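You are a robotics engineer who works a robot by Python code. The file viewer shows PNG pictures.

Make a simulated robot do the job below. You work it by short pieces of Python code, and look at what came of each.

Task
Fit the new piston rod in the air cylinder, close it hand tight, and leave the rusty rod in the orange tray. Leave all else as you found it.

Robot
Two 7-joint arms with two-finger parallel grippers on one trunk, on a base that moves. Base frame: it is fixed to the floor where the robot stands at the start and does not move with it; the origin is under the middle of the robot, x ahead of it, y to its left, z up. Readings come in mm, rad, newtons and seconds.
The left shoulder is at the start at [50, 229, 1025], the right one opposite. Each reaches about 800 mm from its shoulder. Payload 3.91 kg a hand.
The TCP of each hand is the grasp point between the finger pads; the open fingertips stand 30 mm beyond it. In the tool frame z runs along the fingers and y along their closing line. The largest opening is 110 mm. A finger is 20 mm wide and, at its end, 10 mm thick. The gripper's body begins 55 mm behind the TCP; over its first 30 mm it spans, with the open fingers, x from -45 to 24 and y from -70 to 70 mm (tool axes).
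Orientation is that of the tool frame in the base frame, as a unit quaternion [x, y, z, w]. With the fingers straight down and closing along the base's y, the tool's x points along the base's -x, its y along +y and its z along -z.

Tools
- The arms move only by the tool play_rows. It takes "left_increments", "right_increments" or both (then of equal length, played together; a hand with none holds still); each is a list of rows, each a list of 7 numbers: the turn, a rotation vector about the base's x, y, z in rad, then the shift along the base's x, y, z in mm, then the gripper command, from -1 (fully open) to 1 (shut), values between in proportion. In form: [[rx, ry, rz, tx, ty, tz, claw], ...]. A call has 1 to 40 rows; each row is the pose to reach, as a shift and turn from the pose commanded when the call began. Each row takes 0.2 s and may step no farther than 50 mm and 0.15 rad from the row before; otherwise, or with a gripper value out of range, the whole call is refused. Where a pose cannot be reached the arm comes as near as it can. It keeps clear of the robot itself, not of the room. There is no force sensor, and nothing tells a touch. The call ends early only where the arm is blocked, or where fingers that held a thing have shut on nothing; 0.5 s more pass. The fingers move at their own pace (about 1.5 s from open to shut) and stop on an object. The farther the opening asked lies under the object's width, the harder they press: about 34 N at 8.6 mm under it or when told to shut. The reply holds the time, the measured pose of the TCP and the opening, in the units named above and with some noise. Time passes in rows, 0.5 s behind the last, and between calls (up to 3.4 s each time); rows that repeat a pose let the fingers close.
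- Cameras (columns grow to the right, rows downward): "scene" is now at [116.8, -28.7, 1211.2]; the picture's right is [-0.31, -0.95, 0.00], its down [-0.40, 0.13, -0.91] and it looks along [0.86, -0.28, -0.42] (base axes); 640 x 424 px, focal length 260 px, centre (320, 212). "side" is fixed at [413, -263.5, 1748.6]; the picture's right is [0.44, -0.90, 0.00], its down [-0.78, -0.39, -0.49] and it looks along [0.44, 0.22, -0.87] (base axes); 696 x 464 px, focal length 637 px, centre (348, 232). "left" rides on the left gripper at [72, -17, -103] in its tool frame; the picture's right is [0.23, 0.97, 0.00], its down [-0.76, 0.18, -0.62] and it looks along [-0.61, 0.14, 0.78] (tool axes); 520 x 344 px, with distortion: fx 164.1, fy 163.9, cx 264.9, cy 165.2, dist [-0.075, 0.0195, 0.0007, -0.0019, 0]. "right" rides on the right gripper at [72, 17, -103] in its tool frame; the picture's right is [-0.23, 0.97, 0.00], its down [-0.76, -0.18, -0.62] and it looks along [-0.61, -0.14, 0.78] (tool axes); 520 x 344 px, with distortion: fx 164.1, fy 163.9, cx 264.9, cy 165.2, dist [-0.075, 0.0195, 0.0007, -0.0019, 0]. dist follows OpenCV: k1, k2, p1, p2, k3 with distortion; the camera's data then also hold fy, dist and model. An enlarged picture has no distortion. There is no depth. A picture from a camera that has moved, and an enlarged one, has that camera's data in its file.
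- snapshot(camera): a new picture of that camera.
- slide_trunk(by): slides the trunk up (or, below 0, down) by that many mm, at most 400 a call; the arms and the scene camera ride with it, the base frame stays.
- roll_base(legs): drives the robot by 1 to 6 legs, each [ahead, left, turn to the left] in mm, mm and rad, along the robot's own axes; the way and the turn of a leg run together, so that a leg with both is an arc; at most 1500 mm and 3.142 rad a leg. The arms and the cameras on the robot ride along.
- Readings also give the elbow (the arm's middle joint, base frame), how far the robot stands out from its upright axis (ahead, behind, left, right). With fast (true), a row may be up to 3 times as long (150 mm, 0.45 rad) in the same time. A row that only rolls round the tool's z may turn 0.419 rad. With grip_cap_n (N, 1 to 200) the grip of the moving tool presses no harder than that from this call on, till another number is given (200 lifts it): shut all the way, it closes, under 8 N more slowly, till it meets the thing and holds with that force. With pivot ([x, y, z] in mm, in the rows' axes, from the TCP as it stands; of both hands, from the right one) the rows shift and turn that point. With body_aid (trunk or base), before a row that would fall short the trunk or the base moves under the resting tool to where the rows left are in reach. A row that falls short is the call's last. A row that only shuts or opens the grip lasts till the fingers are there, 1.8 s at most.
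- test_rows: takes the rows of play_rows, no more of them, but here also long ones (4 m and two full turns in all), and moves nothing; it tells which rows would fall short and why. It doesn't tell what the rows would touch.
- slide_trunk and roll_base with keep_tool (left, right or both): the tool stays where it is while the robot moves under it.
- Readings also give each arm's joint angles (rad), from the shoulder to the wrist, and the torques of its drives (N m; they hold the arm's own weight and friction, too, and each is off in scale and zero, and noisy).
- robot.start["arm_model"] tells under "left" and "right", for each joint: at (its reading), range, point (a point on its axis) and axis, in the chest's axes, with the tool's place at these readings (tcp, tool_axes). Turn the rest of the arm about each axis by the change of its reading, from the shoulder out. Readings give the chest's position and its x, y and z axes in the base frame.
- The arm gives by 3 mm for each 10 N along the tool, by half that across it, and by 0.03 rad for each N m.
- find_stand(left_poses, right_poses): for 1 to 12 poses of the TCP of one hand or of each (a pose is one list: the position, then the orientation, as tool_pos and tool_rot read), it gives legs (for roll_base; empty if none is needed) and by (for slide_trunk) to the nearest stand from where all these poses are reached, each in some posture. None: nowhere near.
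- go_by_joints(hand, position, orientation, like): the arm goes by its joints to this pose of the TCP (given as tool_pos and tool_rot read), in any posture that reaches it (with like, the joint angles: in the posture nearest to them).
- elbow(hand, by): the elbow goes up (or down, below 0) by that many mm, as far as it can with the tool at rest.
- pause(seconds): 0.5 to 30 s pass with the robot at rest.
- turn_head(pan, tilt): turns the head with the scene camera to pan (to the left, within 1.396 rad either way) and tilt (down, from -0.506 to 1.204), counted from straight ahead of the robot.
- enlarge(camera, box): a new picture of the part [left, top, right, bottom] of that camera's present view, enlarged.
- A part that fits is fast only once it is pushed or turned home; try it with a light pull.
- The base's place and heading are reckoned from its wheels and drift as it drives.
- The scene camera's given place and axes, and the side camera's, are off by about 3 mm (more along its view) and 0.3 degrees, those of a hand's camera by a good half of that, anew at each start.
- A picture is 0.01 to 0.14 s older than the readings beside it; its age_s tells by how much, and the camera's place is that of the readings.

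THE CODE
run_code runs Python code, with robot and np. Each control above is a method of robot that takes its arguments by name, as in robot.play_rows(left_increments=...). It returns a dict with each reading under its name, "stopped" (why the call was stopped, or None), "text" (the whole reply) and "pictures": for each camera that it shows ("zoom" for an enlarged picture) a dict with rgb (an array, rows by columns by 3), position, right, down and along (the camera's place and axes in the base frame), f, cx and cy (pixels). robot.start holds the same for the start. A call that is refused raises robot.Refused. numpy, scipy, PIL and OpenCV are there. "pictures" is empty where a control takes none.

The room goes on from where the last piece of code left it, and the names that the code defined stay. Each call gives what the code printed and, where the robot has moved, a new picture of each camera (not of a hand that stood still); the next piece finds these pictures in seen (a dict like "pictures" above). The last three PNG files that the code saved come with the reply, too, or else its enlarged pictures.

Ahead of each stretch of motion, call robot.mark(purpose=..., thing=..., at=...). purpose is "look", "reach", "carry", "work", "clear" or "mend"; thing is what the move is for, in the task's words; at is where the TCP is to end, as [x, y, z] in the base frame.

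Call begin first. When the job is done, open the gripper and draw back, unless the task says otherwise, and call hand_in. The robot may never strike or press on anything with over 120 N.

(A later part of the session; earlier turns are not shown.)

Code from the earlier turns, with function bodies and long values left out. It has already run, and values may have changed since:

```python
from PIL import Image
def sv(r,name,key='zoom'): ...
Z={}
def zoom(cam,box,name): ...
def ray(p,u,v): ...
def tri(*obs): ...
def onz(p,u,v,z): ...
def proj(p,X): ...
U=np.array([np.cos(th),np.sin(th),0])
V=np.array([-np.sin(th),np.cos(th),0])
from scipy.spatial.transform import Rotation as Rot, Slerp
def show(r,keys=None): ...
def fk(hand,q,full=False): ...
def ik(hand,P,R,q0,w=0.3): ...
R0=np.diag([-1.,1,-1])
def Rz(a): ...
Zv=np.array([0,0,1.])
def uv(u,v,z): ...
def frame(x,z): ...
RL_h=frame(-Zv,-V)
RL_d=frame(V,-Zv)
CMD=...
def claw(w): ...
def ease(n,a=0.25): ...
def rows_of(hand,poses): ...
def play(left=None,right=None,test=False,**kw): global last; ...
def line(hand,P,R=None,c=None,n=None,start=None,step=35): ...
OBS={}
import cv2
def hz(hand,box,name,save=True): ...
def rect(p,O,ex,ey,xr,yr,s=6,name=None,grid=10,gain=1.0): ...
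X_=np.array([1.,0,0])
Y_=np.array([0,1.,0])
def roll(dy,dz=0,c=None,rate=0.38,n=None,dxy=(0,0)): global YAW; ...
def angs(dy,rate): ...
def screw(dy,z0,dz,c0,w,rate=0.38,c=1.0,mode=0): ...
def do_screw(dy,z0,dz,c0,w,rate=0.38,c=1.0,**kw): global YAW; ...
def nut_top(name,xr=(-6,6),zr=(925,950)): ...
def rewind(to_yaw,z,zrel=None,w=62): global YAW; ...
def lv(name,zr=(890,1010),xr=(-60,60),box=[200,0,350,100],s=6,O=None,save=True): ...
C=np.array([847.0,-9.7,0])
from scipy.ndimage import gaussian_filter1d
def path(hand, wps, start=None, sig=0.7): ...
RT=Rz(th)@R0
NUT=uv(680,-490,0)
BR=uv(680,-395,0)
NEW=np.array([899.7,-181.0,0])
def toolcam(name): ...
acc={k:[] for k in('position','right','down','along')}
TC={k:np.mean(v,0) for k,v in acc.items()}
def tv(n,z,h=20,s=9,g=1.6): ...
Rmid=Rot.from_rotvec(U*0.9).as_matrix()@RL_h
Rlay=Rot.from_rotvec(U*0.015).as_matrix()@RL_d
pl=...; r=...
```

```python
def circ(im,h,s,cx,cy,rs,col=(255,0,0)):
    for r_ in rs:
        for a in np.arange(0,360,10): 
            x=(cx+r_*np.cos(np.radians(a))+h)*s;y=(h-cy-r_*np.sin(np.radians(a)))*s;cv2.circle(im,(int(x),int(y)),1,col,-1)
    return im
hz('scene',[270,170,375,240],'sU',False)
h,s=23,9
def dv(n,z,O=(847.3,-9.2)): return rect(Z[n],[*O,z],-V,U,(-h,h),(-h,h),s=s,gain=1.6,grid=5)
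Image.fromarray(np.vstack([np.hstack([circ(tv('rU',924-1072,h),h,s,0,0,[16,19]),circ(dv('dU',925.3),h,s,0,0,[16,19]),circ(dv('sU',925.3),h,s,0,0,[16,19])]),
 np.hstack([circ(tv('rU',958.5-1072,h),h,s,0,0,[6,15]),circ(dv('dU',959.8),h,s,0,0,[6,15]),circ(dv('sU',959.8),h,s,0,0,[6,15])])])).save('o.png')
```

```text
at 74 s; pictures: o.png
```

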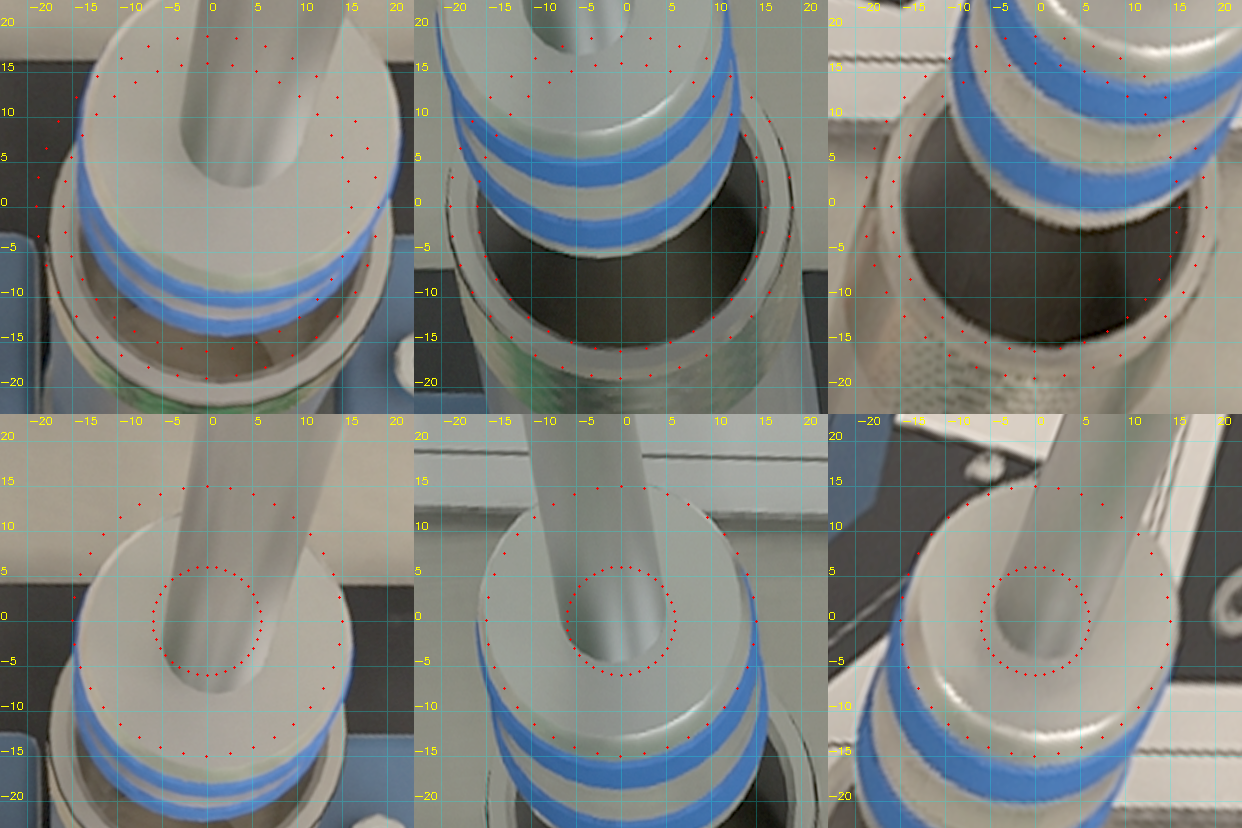

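```python
C2=C-0.6*V-0.9*U
robot.mark(purpose='clear',thing='rusty rod',at=CMD['left'][0].tolist())
r=play(left=[(CMD['left'][0],Rlay,claw(34))])
robot.mark(purpose='carry',thing='new piston rod',at=(C2+966*Zv).tolist())
pl=path('left',[(uv(997,66,880),None,None,20),(uv(985,66,960),None,None,30),(uv(850,66,1000),RL_d,None,35)])
pr=path('right',[(C2+1068*Zv,None,None,3),(C2+1052*Zv,None,None,2.2)])
r=play(left=pl,right=pr)
hz('right',[218,70,308,130],'rV');hz('side',[30,65,210,185],'dV1');hz('side',[280,165,370,225],'dV')
```

```text
left t 75.0 cmd [910.6 411.3 835.5] err [ 1.9  1.1 -0.3] [ 0.002  0.003 -0.003] w 33.8 q [1.047, 0.709, -1.136, 0.84, 1.215, -1.377, -1.129] tq [13.57, 4.03, 3.59, 1.8, 0.04, 0.08, -0.05]
left t 77.6 cmd [ 772.9  359.8 1000. ] err [-1.2  1.1  0.9] [ 0.003 -0.002 -0.001] w 33.8 q [1.1, 1.23, -1.066, 1.874, 1.44, -1.669, -0.609] tq [8.99, 3.31, 5.11, 0.62, 0.1, -0.05, -0.15]
right t 77.6 cmd [ 846.4  -10.6 1052. ] err [0.1 1.1 0.2] [ 0.003 -0.004 -0.   ] w 11.5 q [1.738, 0.201, -1.703, 1.365, -1.393, 1.506, -2.356] tq [18.15, -0.35, 4.72, -1.76, 0.2, 0.23, 0.09]
at 78 s; pictures: scene, right, left, side, rV.png, dV1.png, dV.png
```

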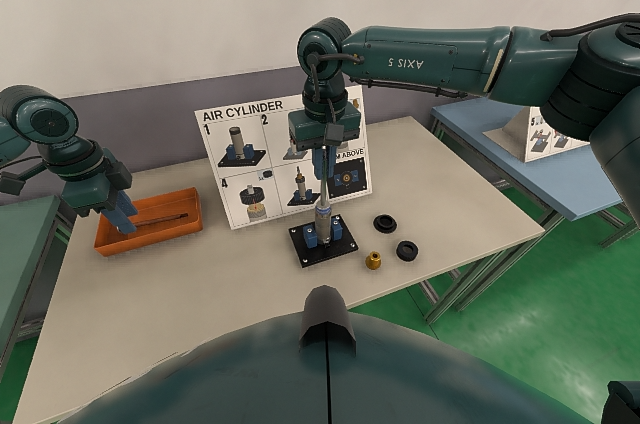

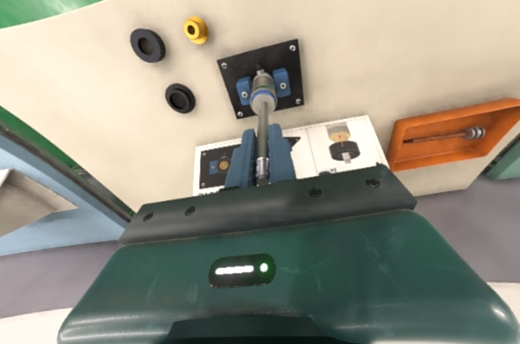

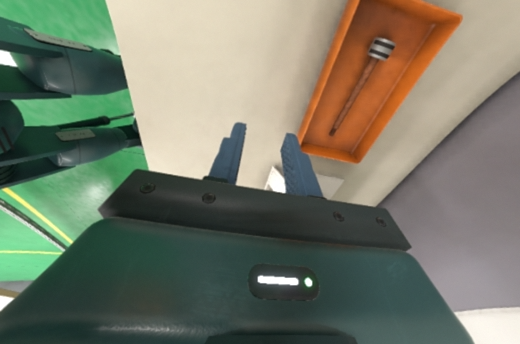

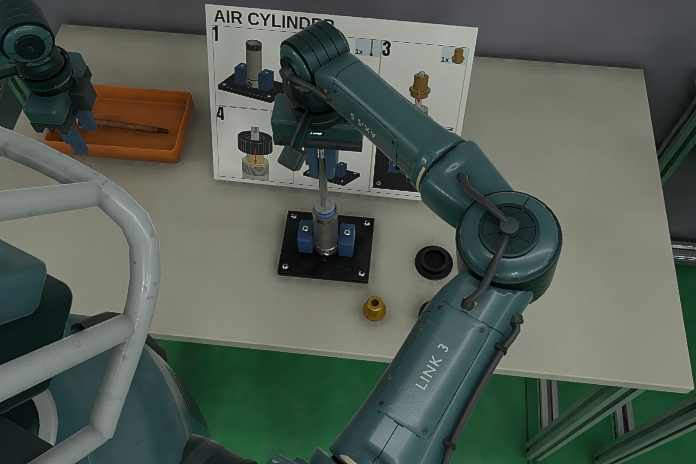

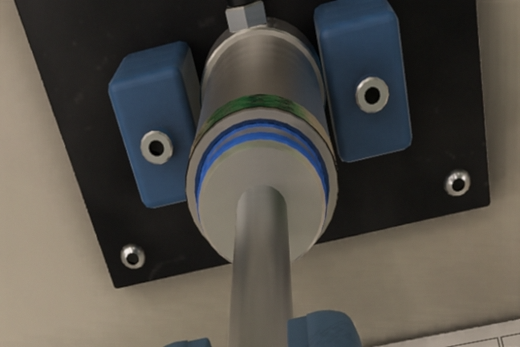

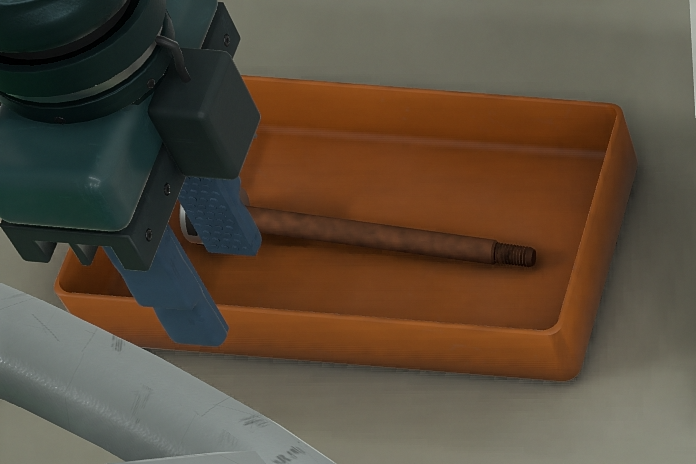

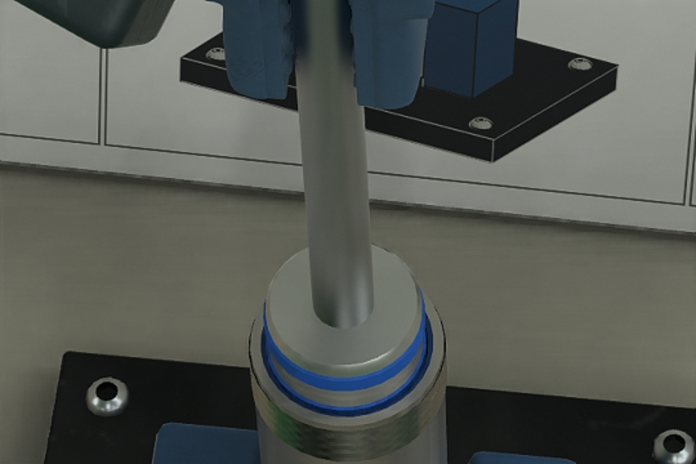

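```python
robot.mark(purpose='work',thing='new piston rod',at=(C2+964*Zv).tolist())
r=play(right=path('right',[(C2+974*Zv,None,None,9),(C2+964*Zv,None,None,3)]))
hz('right',[218,130,308,190],'rW2',False);hz('right',[180,80,345,190],'rW');hz('side',[280,165,370,225],'dW')
Image.fromarray(np.hstack([tv('rT2',11.9),tv('rW2',11.9),tv('rW',924-966,h=25,s=7.2)])).save('o.png')
```

```text
right t 80.7 cmd [846.4 -10.6 964. ] err [0.3 1.  3.1] [-0.002 -0.002 -0.   ] w 11.5 q [1.595, 0.188, -1.78, 1.354, -1.504, 1.375, -2.346] tq [15.89, -0.68, 3.66, 0.58, 0.67, 0.18, 0.13]
at 81 s; pictures: scene, right, side, rW.png, dW.png, o.png
```

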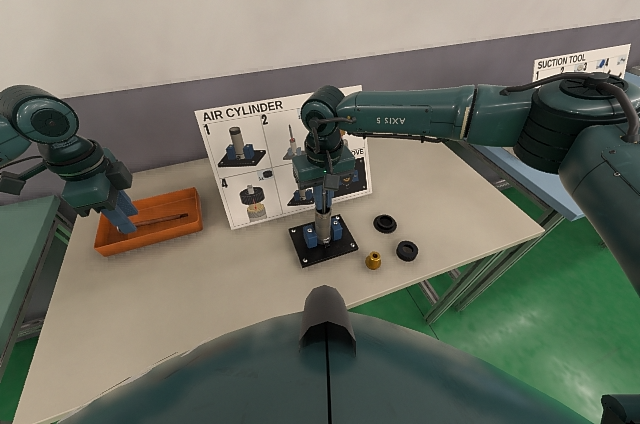

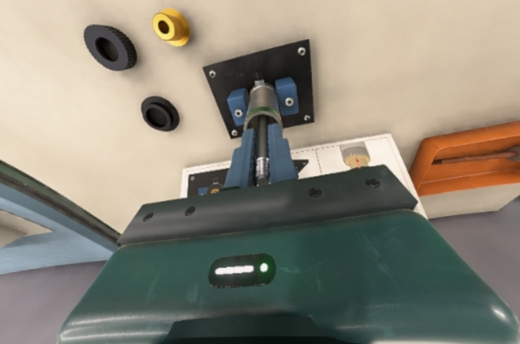

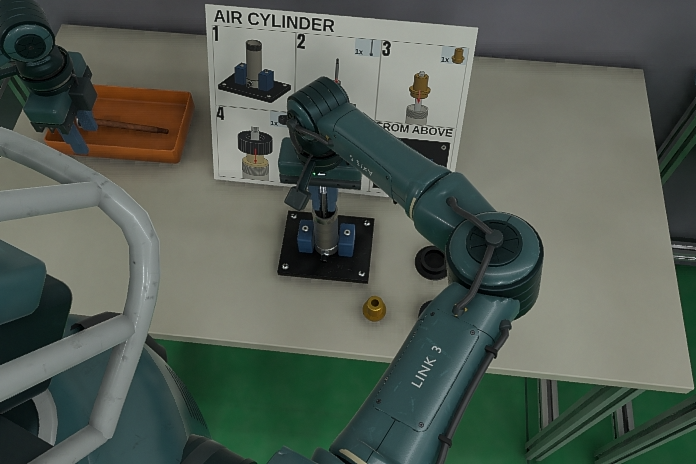

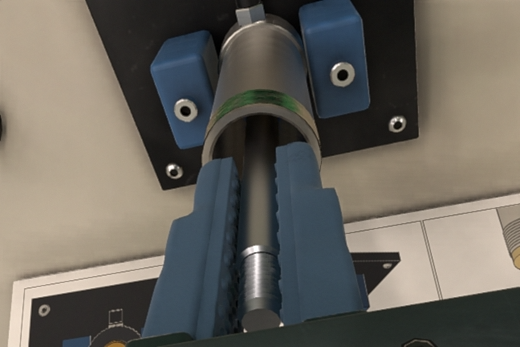

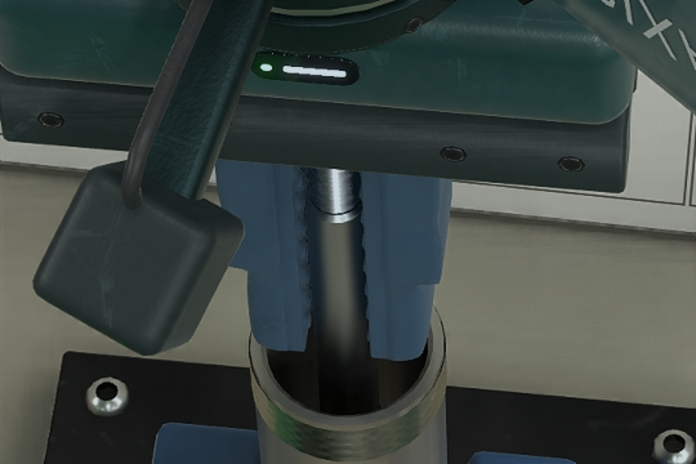

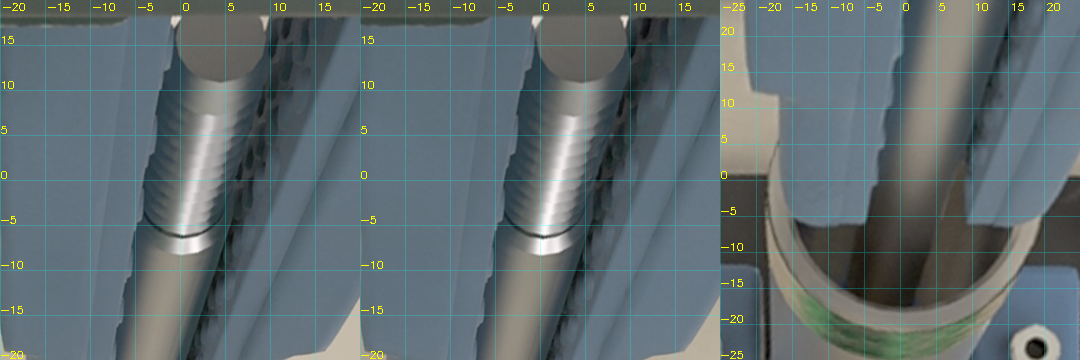

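```python
robot.mark(purpose='clear',thing='new piston rod',at=(C2+1050*Zv).tolist())
r=play(right=[(CMD['right'][0],RT,claw(44))])
BR2=BR-0.8*U
robot.mark(purpose='reach',thing='brass rod guide of the air cylinder',at=(BR2+848.5*Zv).tolist())
r=play(right=path('right',[(C2+1058*Zv,None,None,30),(BR2+1040*Zv,None,None,40),(BR2+880*Zv,None,None,40),(BR2+848.5*Zv,None,None,14)]))
hz('right',[180,80,345,190],'rX');hz('side',[280,175,370,235],'dX');hz('scene',[270,172,420,272],'sX')
```

```text
right t 81.4 cmd [846.4 -10.6 964. ] err [-0.4  0.4 -0.5] [-0.002 -0.002 -0.   ] w 44.4 q [1.593, 0.188, -1.782, 1.354, -1.506, 1.374, -2.346] tq [18.0, -0.27, 4.42, -1.06, 0.08, 0.14, 0.07]
right t 84.8 cmd [ 774.6 -131.9  848.5] err [-0.1  0.8  0.7] [0.004 0.003 0.002] w 44.4 q [1.424, 0.571, -1.934, 1.742, -1.78, 1.162, -2.265] tq [14.68, -0.65, 4.1, 1.27, 0.0, 0.01, 0.08]
at 85 s; pictures: scene, right, side, rX.png, dX.png, sX.png
```

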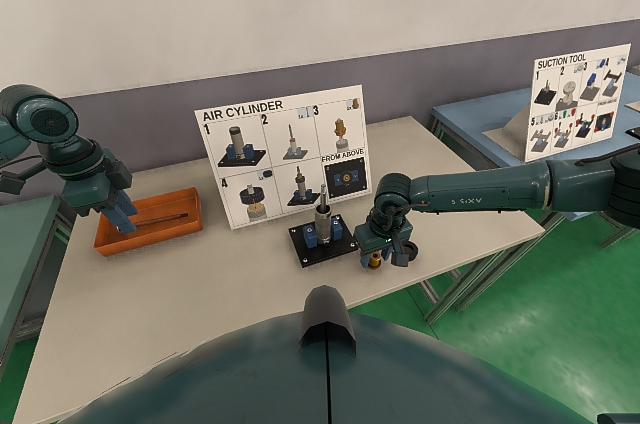

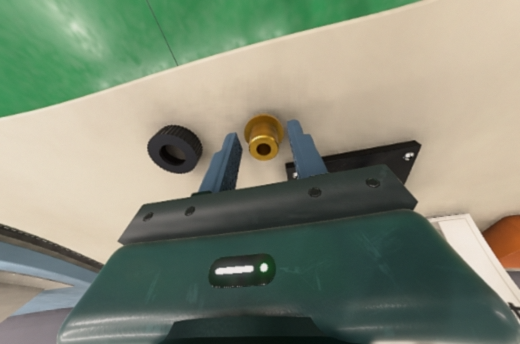

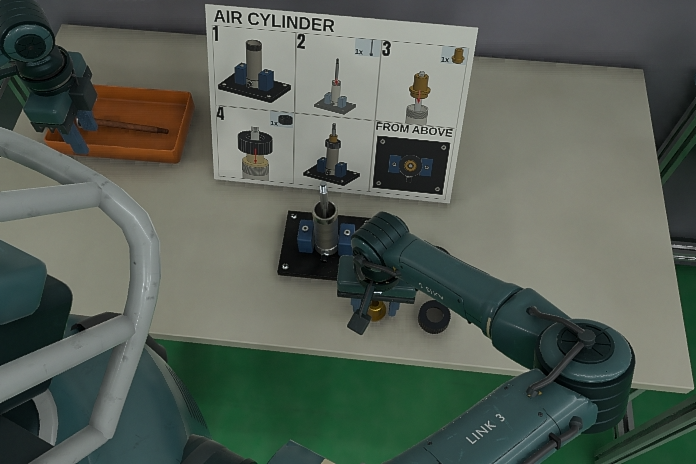

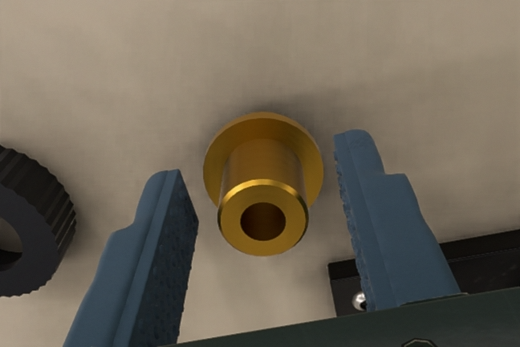

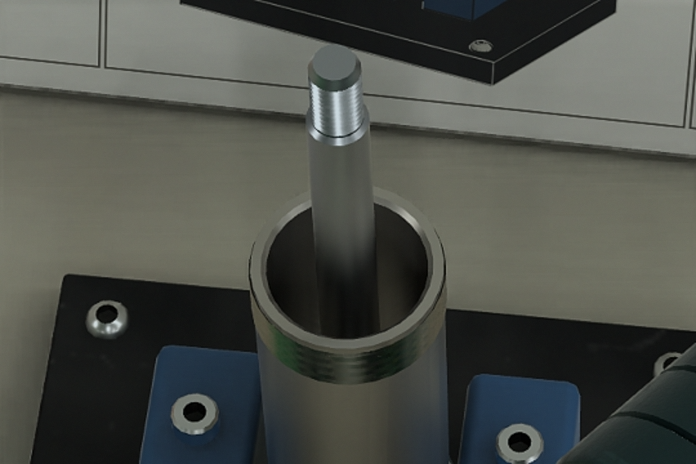

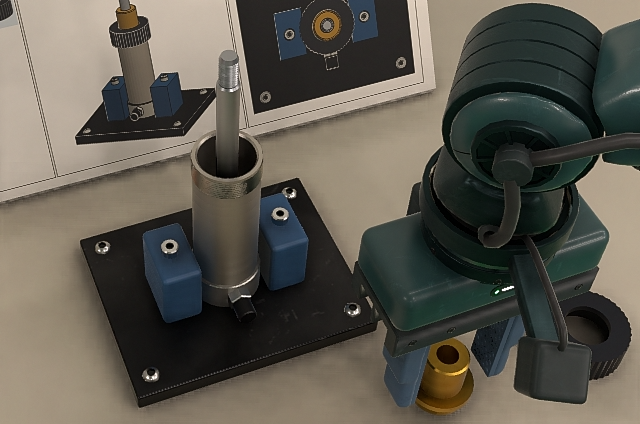

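```python
r=play(right=[(CMD['right'][0],RT,1.0)])
if r['stopped'] is None and 22<r['right_grip_width']<26:
    robot.mark(purpose='carry',thing='brass rod guide of the air cylinder',at=(C2+963*Zv).tolist())
    r=play(right=path('right',[(BR2+880*Zv,None,None,20),(BR2+1062*Zv,None,None,40),(C2+1074*Zv,None,None,30),(C2+1053*Zv,None,None,8)]))
    hz('right',[180,55,345,165],'rY');hz('side',[280,140,385,210],'dY');hz('scene',[280,150,370,210],'sY',False)
    Image.fromarray(np.vstack([np.hstack([circ(dv('dP',954.9+94),h,s,0,0,[6,12.5]),circ(tv('rP',924-1056.5,h),h,s,0,0,[16,19]),circ(tv('rP',-9,h),h,s,0,0,[6,12.5])]),
     np.hstack([circ(dv('dY',954.9+90.5),h,s,0,0,[6,12.5]),circ(tv('rY',924-1053,h),h,s,0,0,[16,19]),circ(tv('rY',-9,h),h,s,0,0,[6,12.5])])])).save('o.png')
```

```text
right t 85.6 cmd [ 774.6 -131.9  848.5] err [-0.1  0.9  0.8] [0.004 0.003 0.002] w 24.4 q [1.424, 0.571, -1.934, 1.742, -1.782, 1.162, -2.265] tq [14.91, -0.48, 4.13, 1.2, 0.08, 0.09, 0.09]
right t 88.9 cmd [ 846.4  -10.6 1053. ] err [0.1 2.1 1.1] [0.004 0.003 0.002] w 24.4 q [1.74, 0.199, -1.702, 1.36, -1.384, 1.511, -2.36] tq [18.21, 0.58, 4.69, -1.45, 0.01, 0.01, 0.1]
at 89 s; pictures: scene, right, side, rY.png, dY.png, o.png
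```

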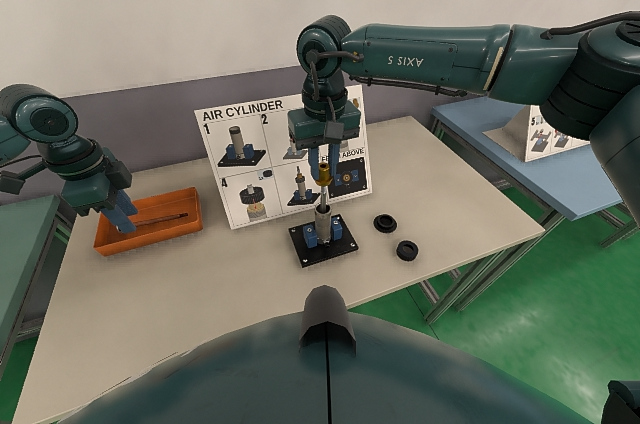

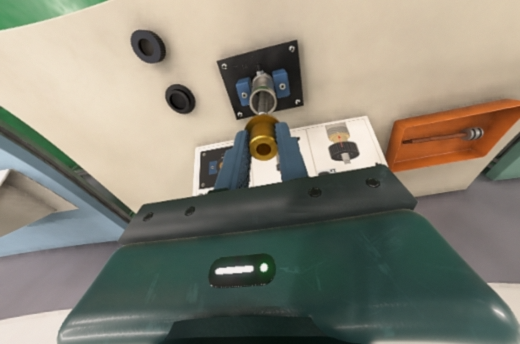

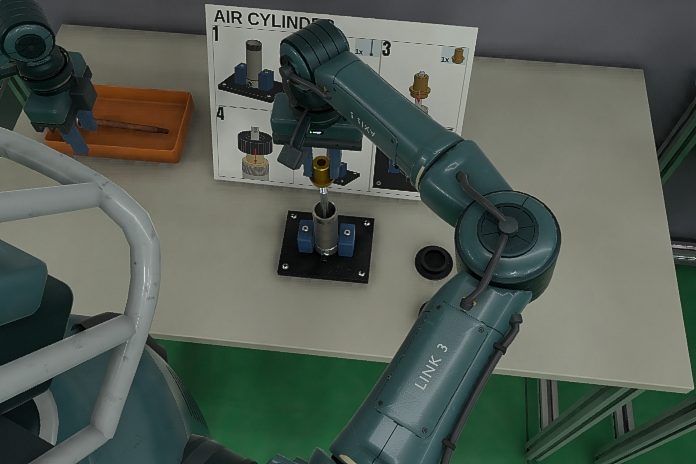

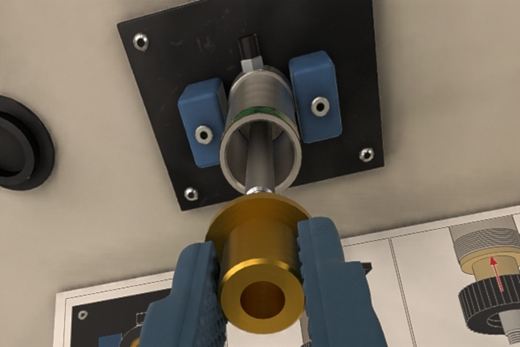

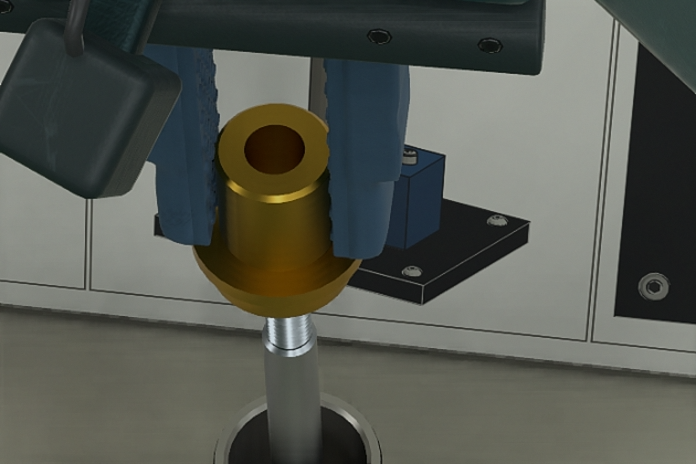

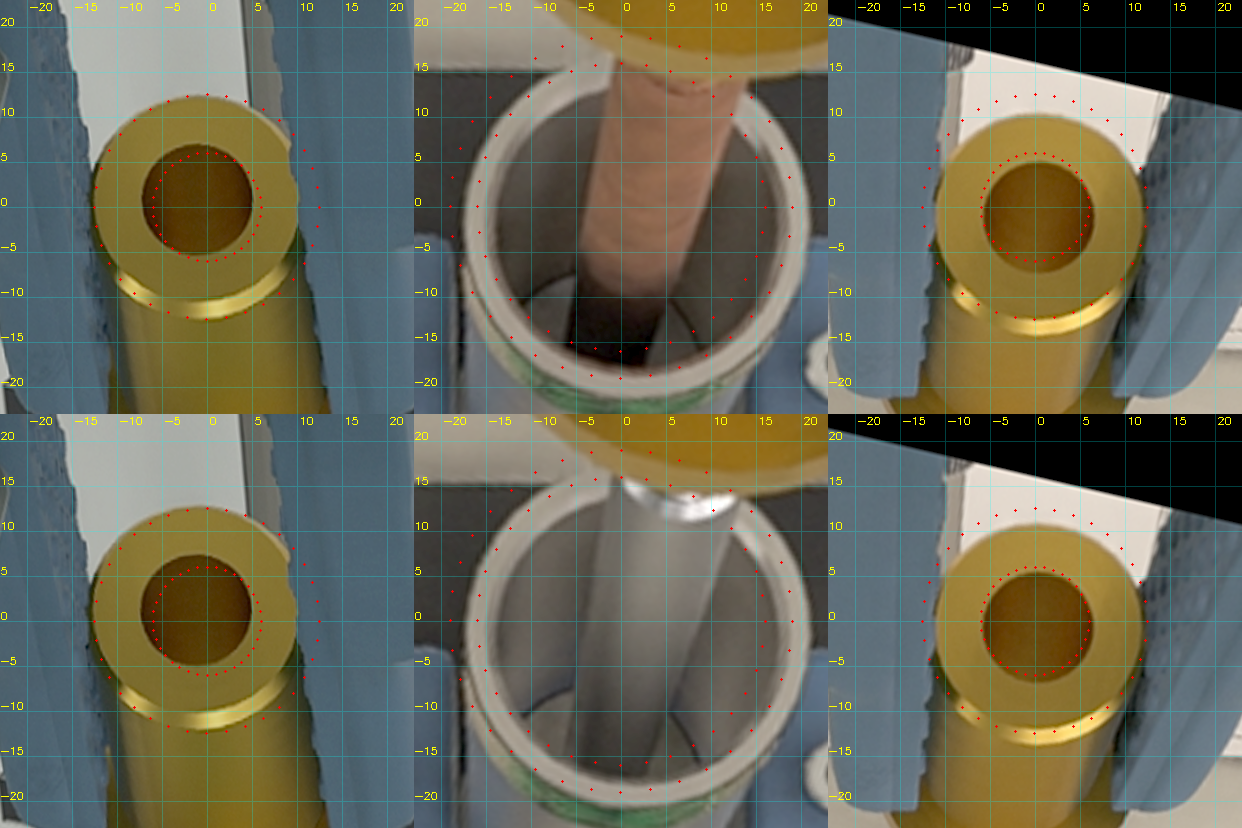

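```python
C3=C2-0.8*V-0.3*U
r=play(right=path('right',[(C3+1050*Zv,None,None,3),(C3+1021*Zv,None,None,3.5)]))
hz('right',[180,55,345,165],'rZ');hz('side',[280,140,385,210],'dZ')
```

```text
right t 91.4 cmd [ 846.4  -11.4 1021. ] err [ 0.3  0.  -0.6] [0.003 0.005 0.002] w 24.4 q [1.688, 0.204, -1.731, 1.374, -1.428, 1.461, -2.353] tq [18.17, -0.09, 4.67, -1.7, -0.03, 0.05, 0.08]
at 91 s; pictures: scene, right, side, rZ.png, dZ.png
```

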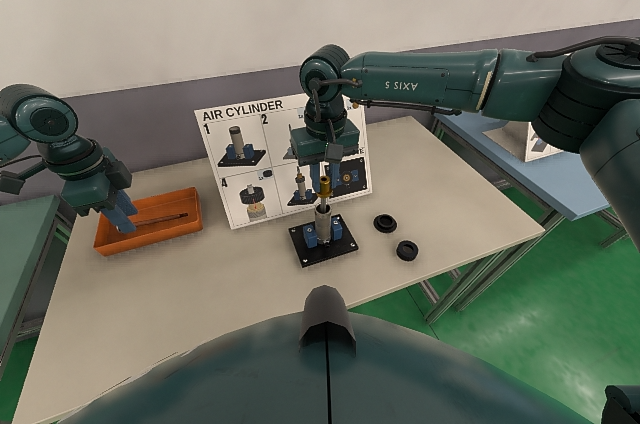

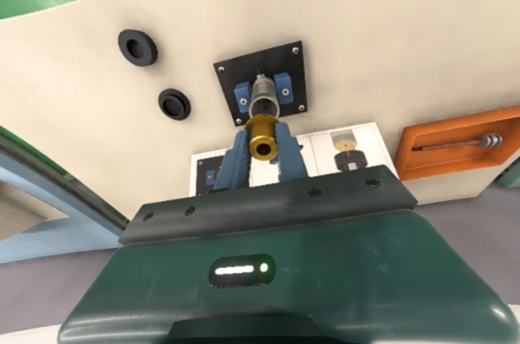

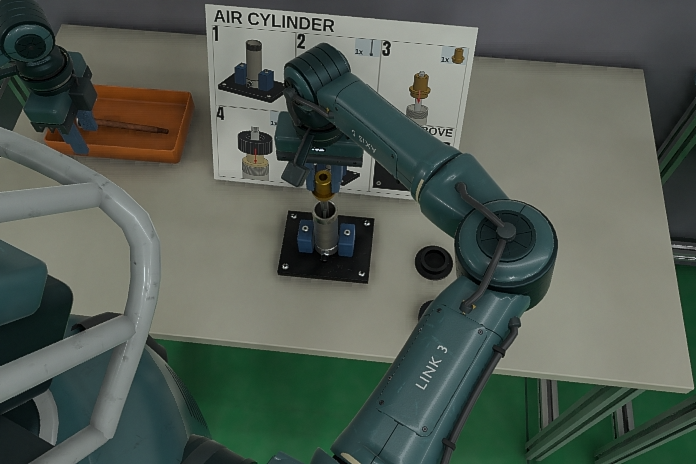

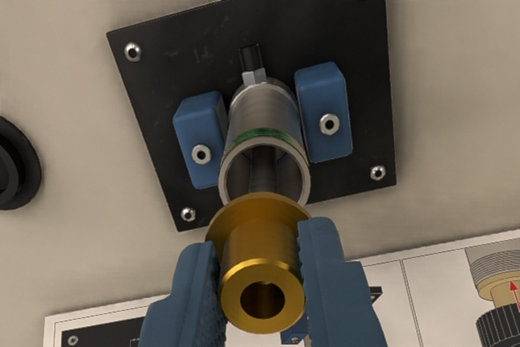

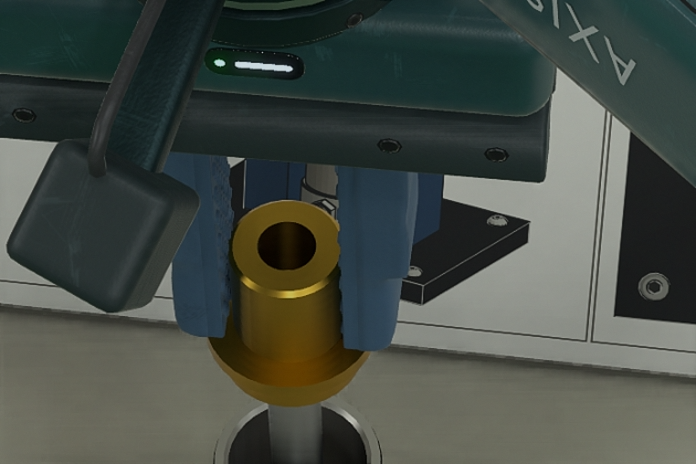

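```python
robot.mark(purpose='work',thing='brass rod guide of the air cylinder',at=(C2+960*Zv).tolist())
C4=(C2+C3)/2
r=play(right=path('right',[(C4+978*Zv,None,None,9),(C4+959.5*Zv,None,None,3)]))
hz('right',[180,80,345,190],'r1');hz('side',[280,175,370,235],'d1')
Image.fromarray(np.hstack([Z['rO']['rgb'],Z['r1']['rgb']])).save('o.png')
```

```text
right t 94.1 cmd [846.4 -11.  959.5] err [-0.4  0.2  4.6] [0.004 0.003 0.002] w 24.4 q [1.593, 0.188, -1.782, 1.349, -1.499, 1.375, -2.353] tq [13.86, -1.2, 3.18, -1.2, -0.16, -0.21, 0.05]
at 94 s; pictures: scene, right, side, r1.png, d1.png, o.png
```

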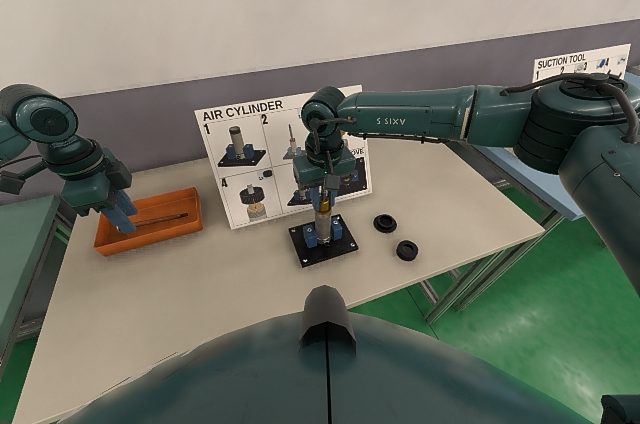

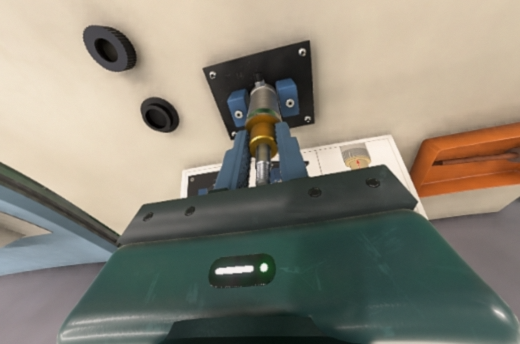

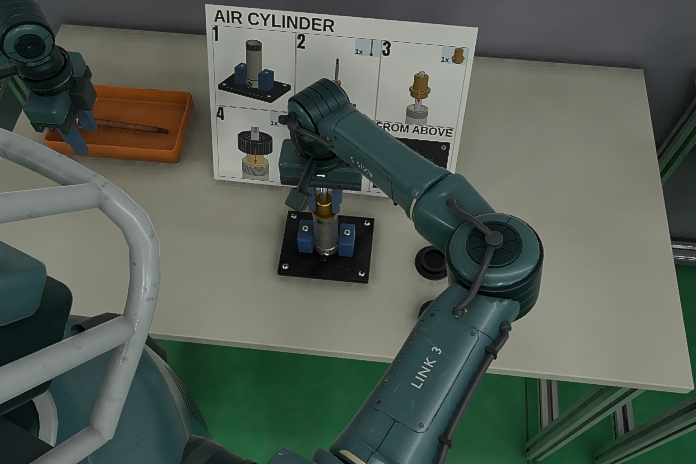

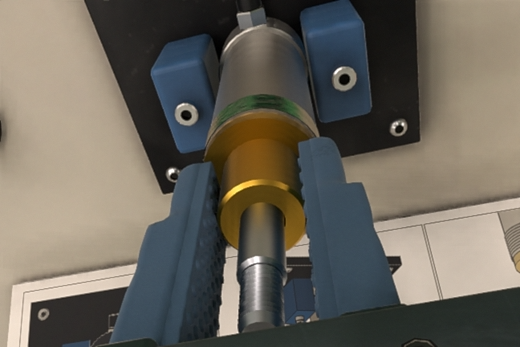

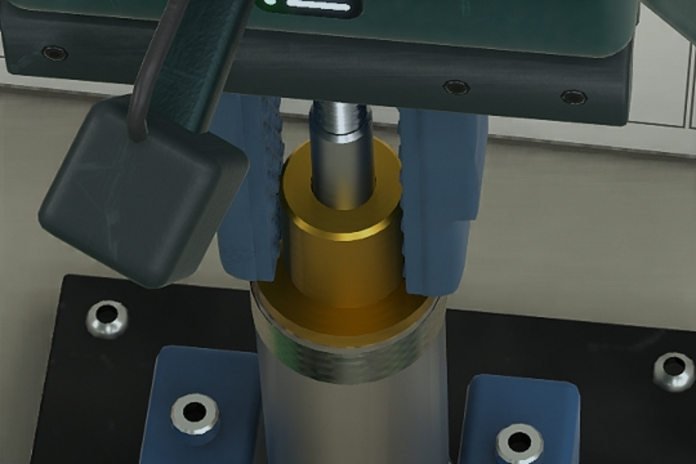

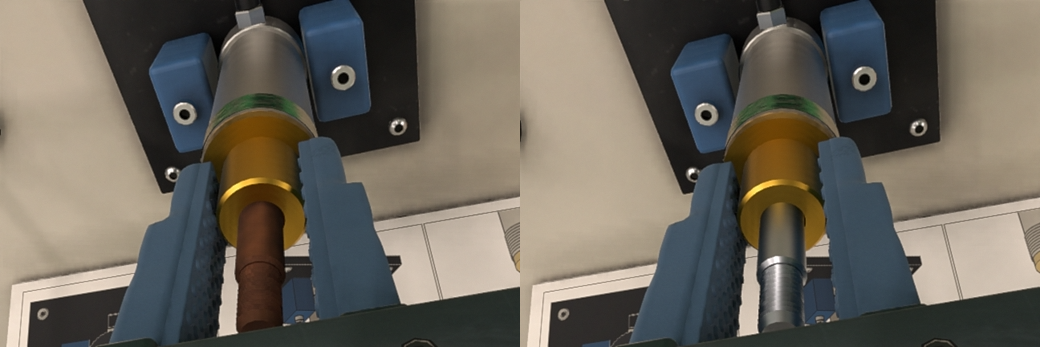

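```python
robot.mark(purpose='clear',thing='brass rod guide of the air cylinder',at=(C4+1050*Zv).tolist())
r=play(right=[(C4+963*Zv,RT,1.0),(C4+963*Zv,RT,claw(44))])
NUT2=NUT-0.5*U
robot.mark(purpose='reach',thing='ring nut of the air cylinder',at=(NUT2+834.5*Zv).tolist())
r=play(right=path('right',[(C4+1058*Zv,None,None,30),(NUT2+1000*Zv,None,claw(68),42),(NUT2+865*Zv,None,None,40),(NUT2+834.5*Zv,None,None,14)]))
hz('right',[180,80,345,190],'r2');hz('side',[280,175,370,235],'d3')
```

```text
right t 94.8 cmd [846.4 -11.  963. ] err [-0.5  0.4  0.9] [0.004 0.003 0.002] w 44.4 q [1.593, 0.188, -1.782, 1.353, -1.499, 1.375, -2.351] tq [18.09, -0.04, 4.59, -0.54, 0.04, 0.06, 0.12]
right t 98.4 cmd [ 808.1 -220.7  834.5] err [-0.4  0.6 -1.7] [0.004 0.003 0.002] w 68.3 q [1.417, 0.737, -1.946, 1.632, -1.728, 1.105, -2.55] tq [14.63, -0.09, 4.13, 0.87, 0.01, 0.04, 0.14]
at 98 s; pictures: scene, right, side, r2.png, d3.png
```

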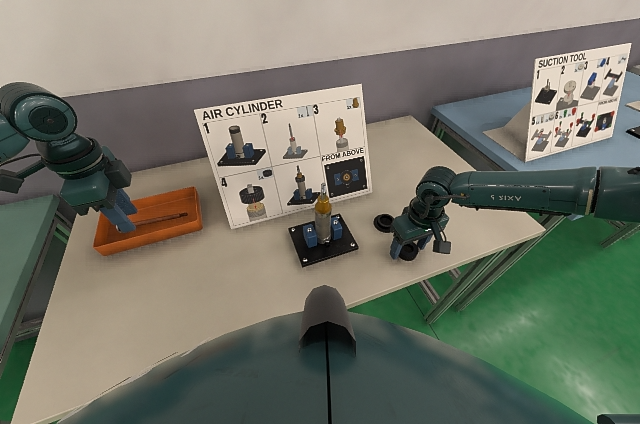

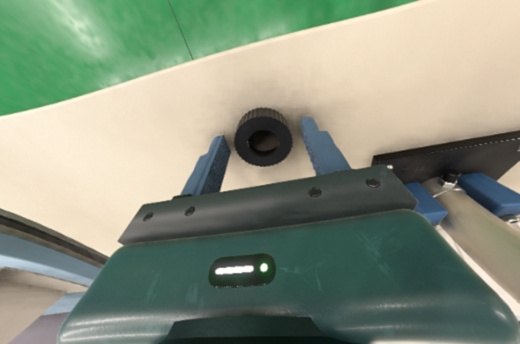

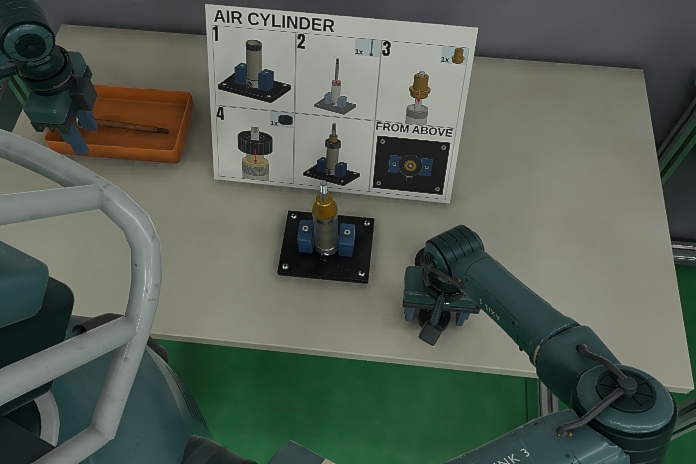

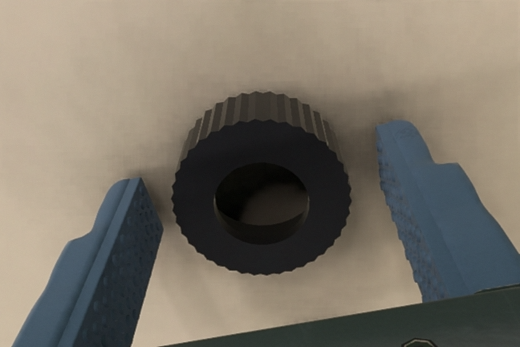

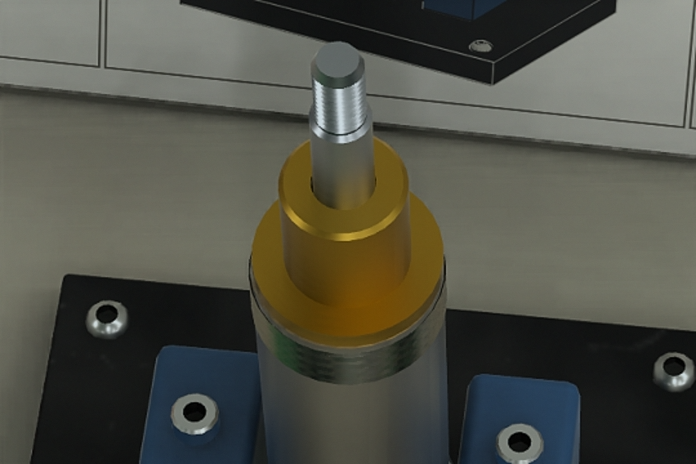

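```python
r=play(right=[(CMD['right'][0],RT,1.0)]);print(r['chest position'])
R9=Rz(0.9)@R0
if r['stopped'] is None and 46<r['right_grip_width']<51:
    robot.mark(purpose='carry',thing='ring nut of the air cylinder',at=(C4+952*Zv).tolist())
    r=play(right=path('right',[(NUT2+860*Zv,None,None,20),(NUT2+1020*Zv,None,None,40),(C4+1070*Zv,R9,None,38),(C4+1040*Zv,None,None,12),(C4+980*Zv,None,None,14)]));YAW=0.9
    hz('right',[180,80,345,190],'r3');hz('side',[280,165,370,225],'d4')
    h,s=28,8
    Image.fromarray(np.vstack([np.hstack([circ(dv('d4',933.3+32.7),h,s,0,0,[13.5,25]),circ(tv('r3',932-947.3,h,s,2.2),h,s,0,0,[13.5,25]),circ(tv('r3',954-980,h,s),h,s,0,0,[6,12.5])])])).save('o.png')
```

```text
right t 99.5 cmd [ 808.1 -220.7  834.5] err [ 0.1  1.4 -0.2] [0.004 0.001 0.002] w 48.7 q [1.419, 0.737, -1.944, 1.635, -1.726, 1.107, -2.55] tq [14.86, 0.31, 4.14, 0.58, 0.07, 0.14, 0.08]
[351.7, -1.3, 1205.9]
right t 103.9 cmd [846.4 -11.  980. ] err [-0.4 -0.5  0.4] [0.002 0.001 0.002] w 48.7 q [1.607, 0.197, -1.751, 1.361, -1.497, 1.41, -2.894] tq [17.44, -0.95, 4.42, -1.43, 0.01, 0.06, 0.07]
at 104 s; pictures: scene, right, side, r3.png, d4.png, o.png
```

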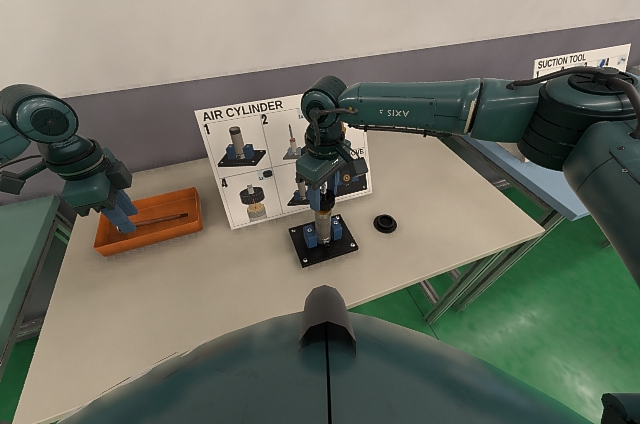

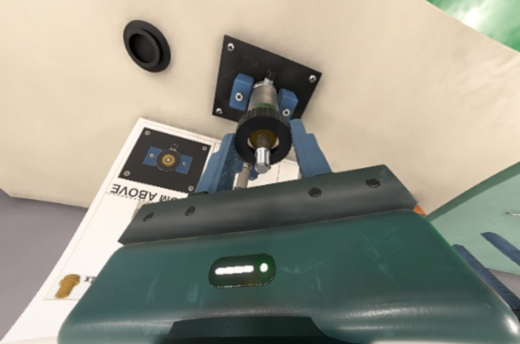

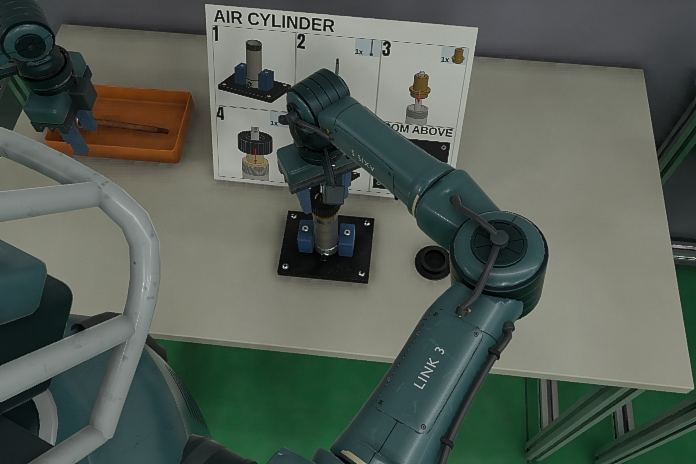

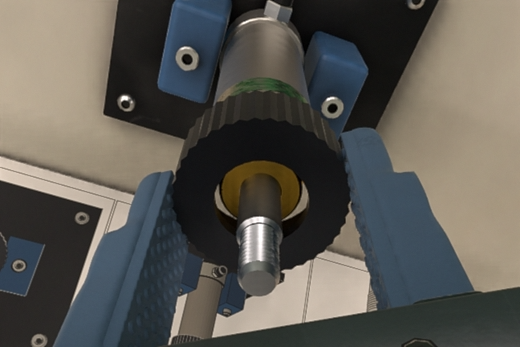

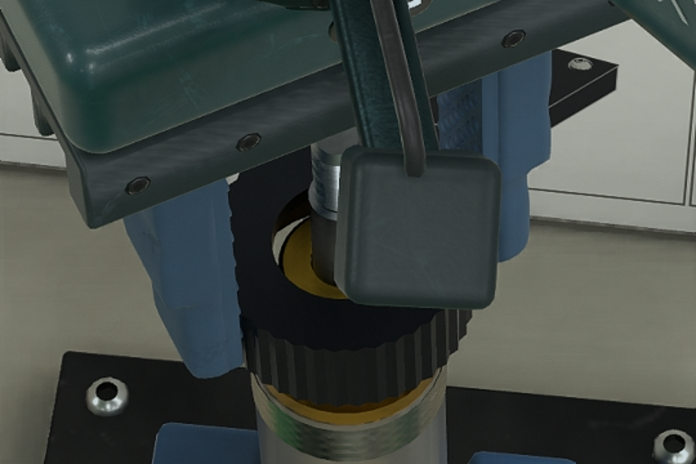

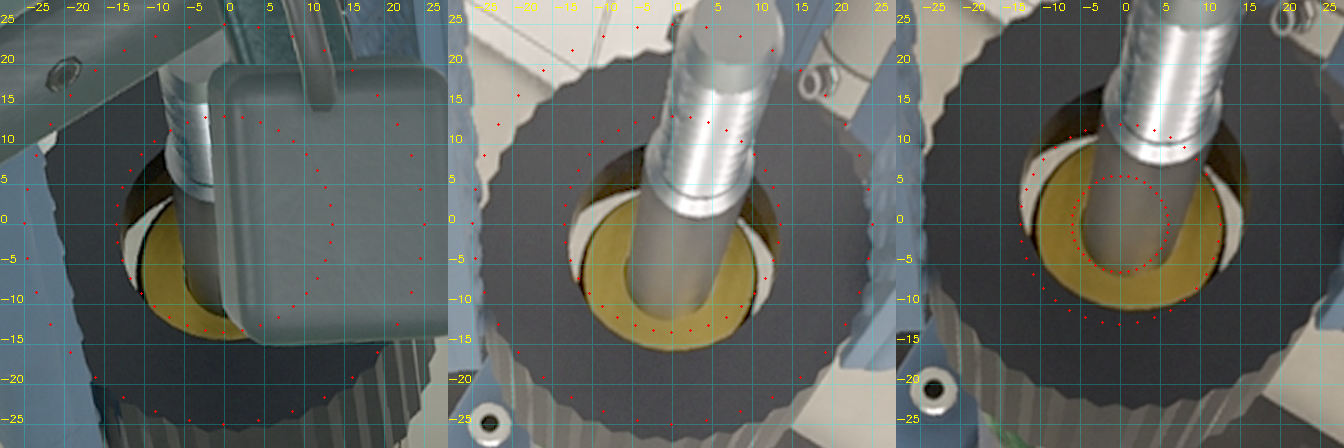

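```python
PN=np.array([848.1,-10.0,0])
r=play(right=path('right',[(PN+978.5*Zv,None,None,2),(PN+950.5*Zv,None,None,3)]))
hz('right',[180,80,345,190],'r5');hz('side',[280,175,370,235],'d5');hz('scene',[270,172,375,242],'s5')
```

```text
right t 106.5 cmd [848.1 -10.  950.5] err [-0.7  1.1  3.1] [0.001 0.003 0.002] w 48.6 q [1.56, 0.182, -1.773, 1.33, -1.527, 1.372, -2.904] tq [15.5, -0.67, 3.68, -2.06, -0.57, -0.45, 0.06]
at 107 s; pictures: scene, right, side, r5.png, d5.png, s5.png
```

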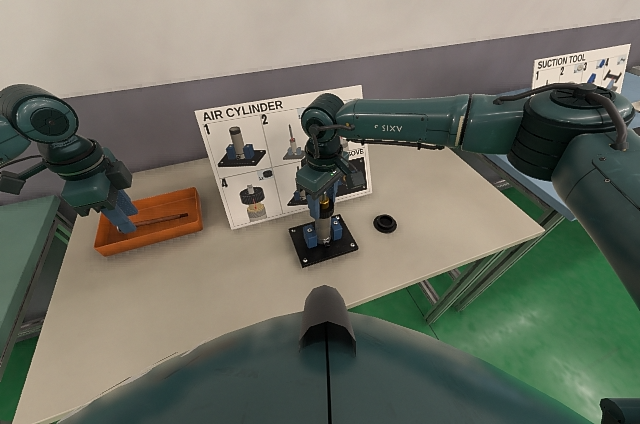

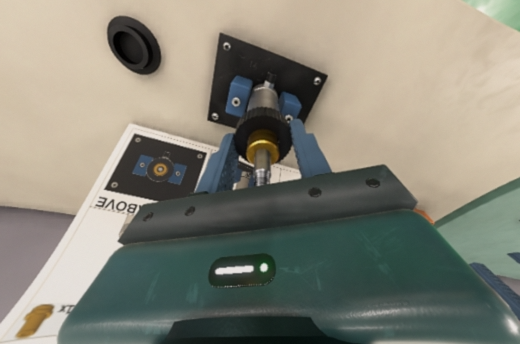

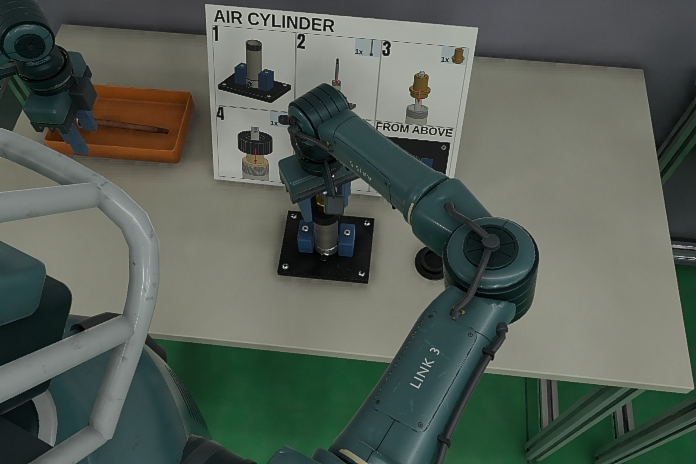

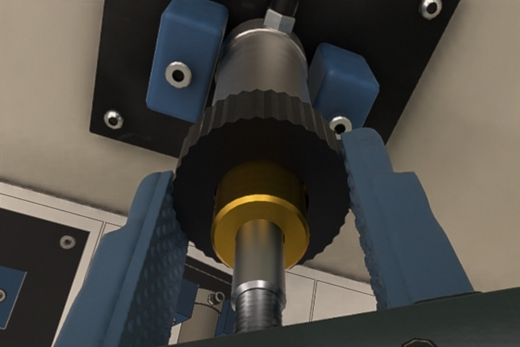

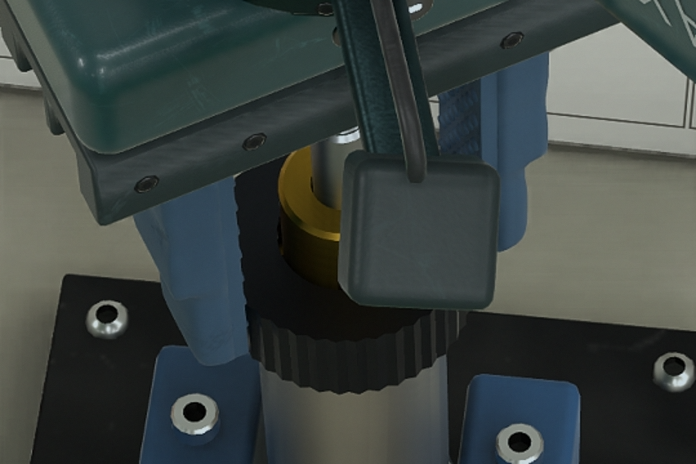

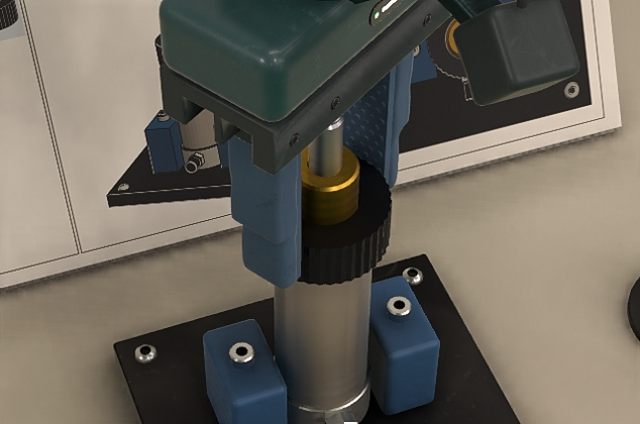

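```python
def gap(n):
    # height of guide top over nut top from hand picture, both taken on one axis
    p=toolcam(n);cam=p['position'];d=-cam[:2]/np.linalg.norm(cam[:2]);D=np.linalg.norm(cam[:2])
    im=rect(p,[0,0,0],[-d[1],d[0],0],Zv,(-2.5,2.5),(-30,30),s=10,grid=0).astype(float).mean(1)
    zz=30-(np.arange(len(im))+.5)/10;y=gaussian_filter1d(im[:,0]-im[:,2],2);i=np.argmax(y)
    lo=i+np.argmax(y[i:]<0.5*y[i+40:i+70].mean()*0.6)
    return round(zz[i],2),round(zz[lo],2),round(zz[i]-zz[lo],2)
robot.mark(purpose='work',thing='ring nut of the air cylinder',at=[846.8,-11.2,947])
r=do_screw(-5.75,950.5,-1.37,846.7-11.1j,1.3+1.1j,rate=0.33)
hz('right',[180,80,345,190],'r6');hz('side',[280,175,370,235],'d6')
for n in('rC','rD','rE','rF','rG','rH','rJ','rL','r5','r6'):print(n,gap(n))
```

```text
right t 110.8 cmd [847.3  -9.5 949.1] err [0.5 0.5 3.1] [-0.003  0.     0.006] w 48.6 q [1.677, 0.145, -1.955, 1.335, -1.374, 1.244, 2.836] tq [15.99, -1.07, 3.44, -2.02, 0.03, -0.18, 0.16]
mode 0
rC (np.float64(-17.85), np.float64(-17.85), np.float64(0.0))
rD (np.float64(-17.55), np.float64(-17.55), np.float64(0.0))
rE (np.float64(-18.15), np.float64(-18.15), np.float64(0.0))
rF (np.float64(-18.85), np.float64(-18.85), np.float64(0.0))
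rG (np.float64(-17.25), np.float64(-17.25), np.float64(0.0))
rH (np.float64(-18.95), np.float64(-18.95), np.float64(0.0))
rJ (np.float64(-22.25), np.float64(-22.25), np.float64(0.0))
rL (np.float64(-25.35), np.float64(-25.35), np.float64(0.0))
r5 (np.float64(-22.85), np.float64(-22.85), np.float64(0.0))
r6 (np.float64(-21.25), np.float64(-21.25), np.float64(0.0))
at 111 s; pictures: scene, right, side, r6.png, d6.png
```

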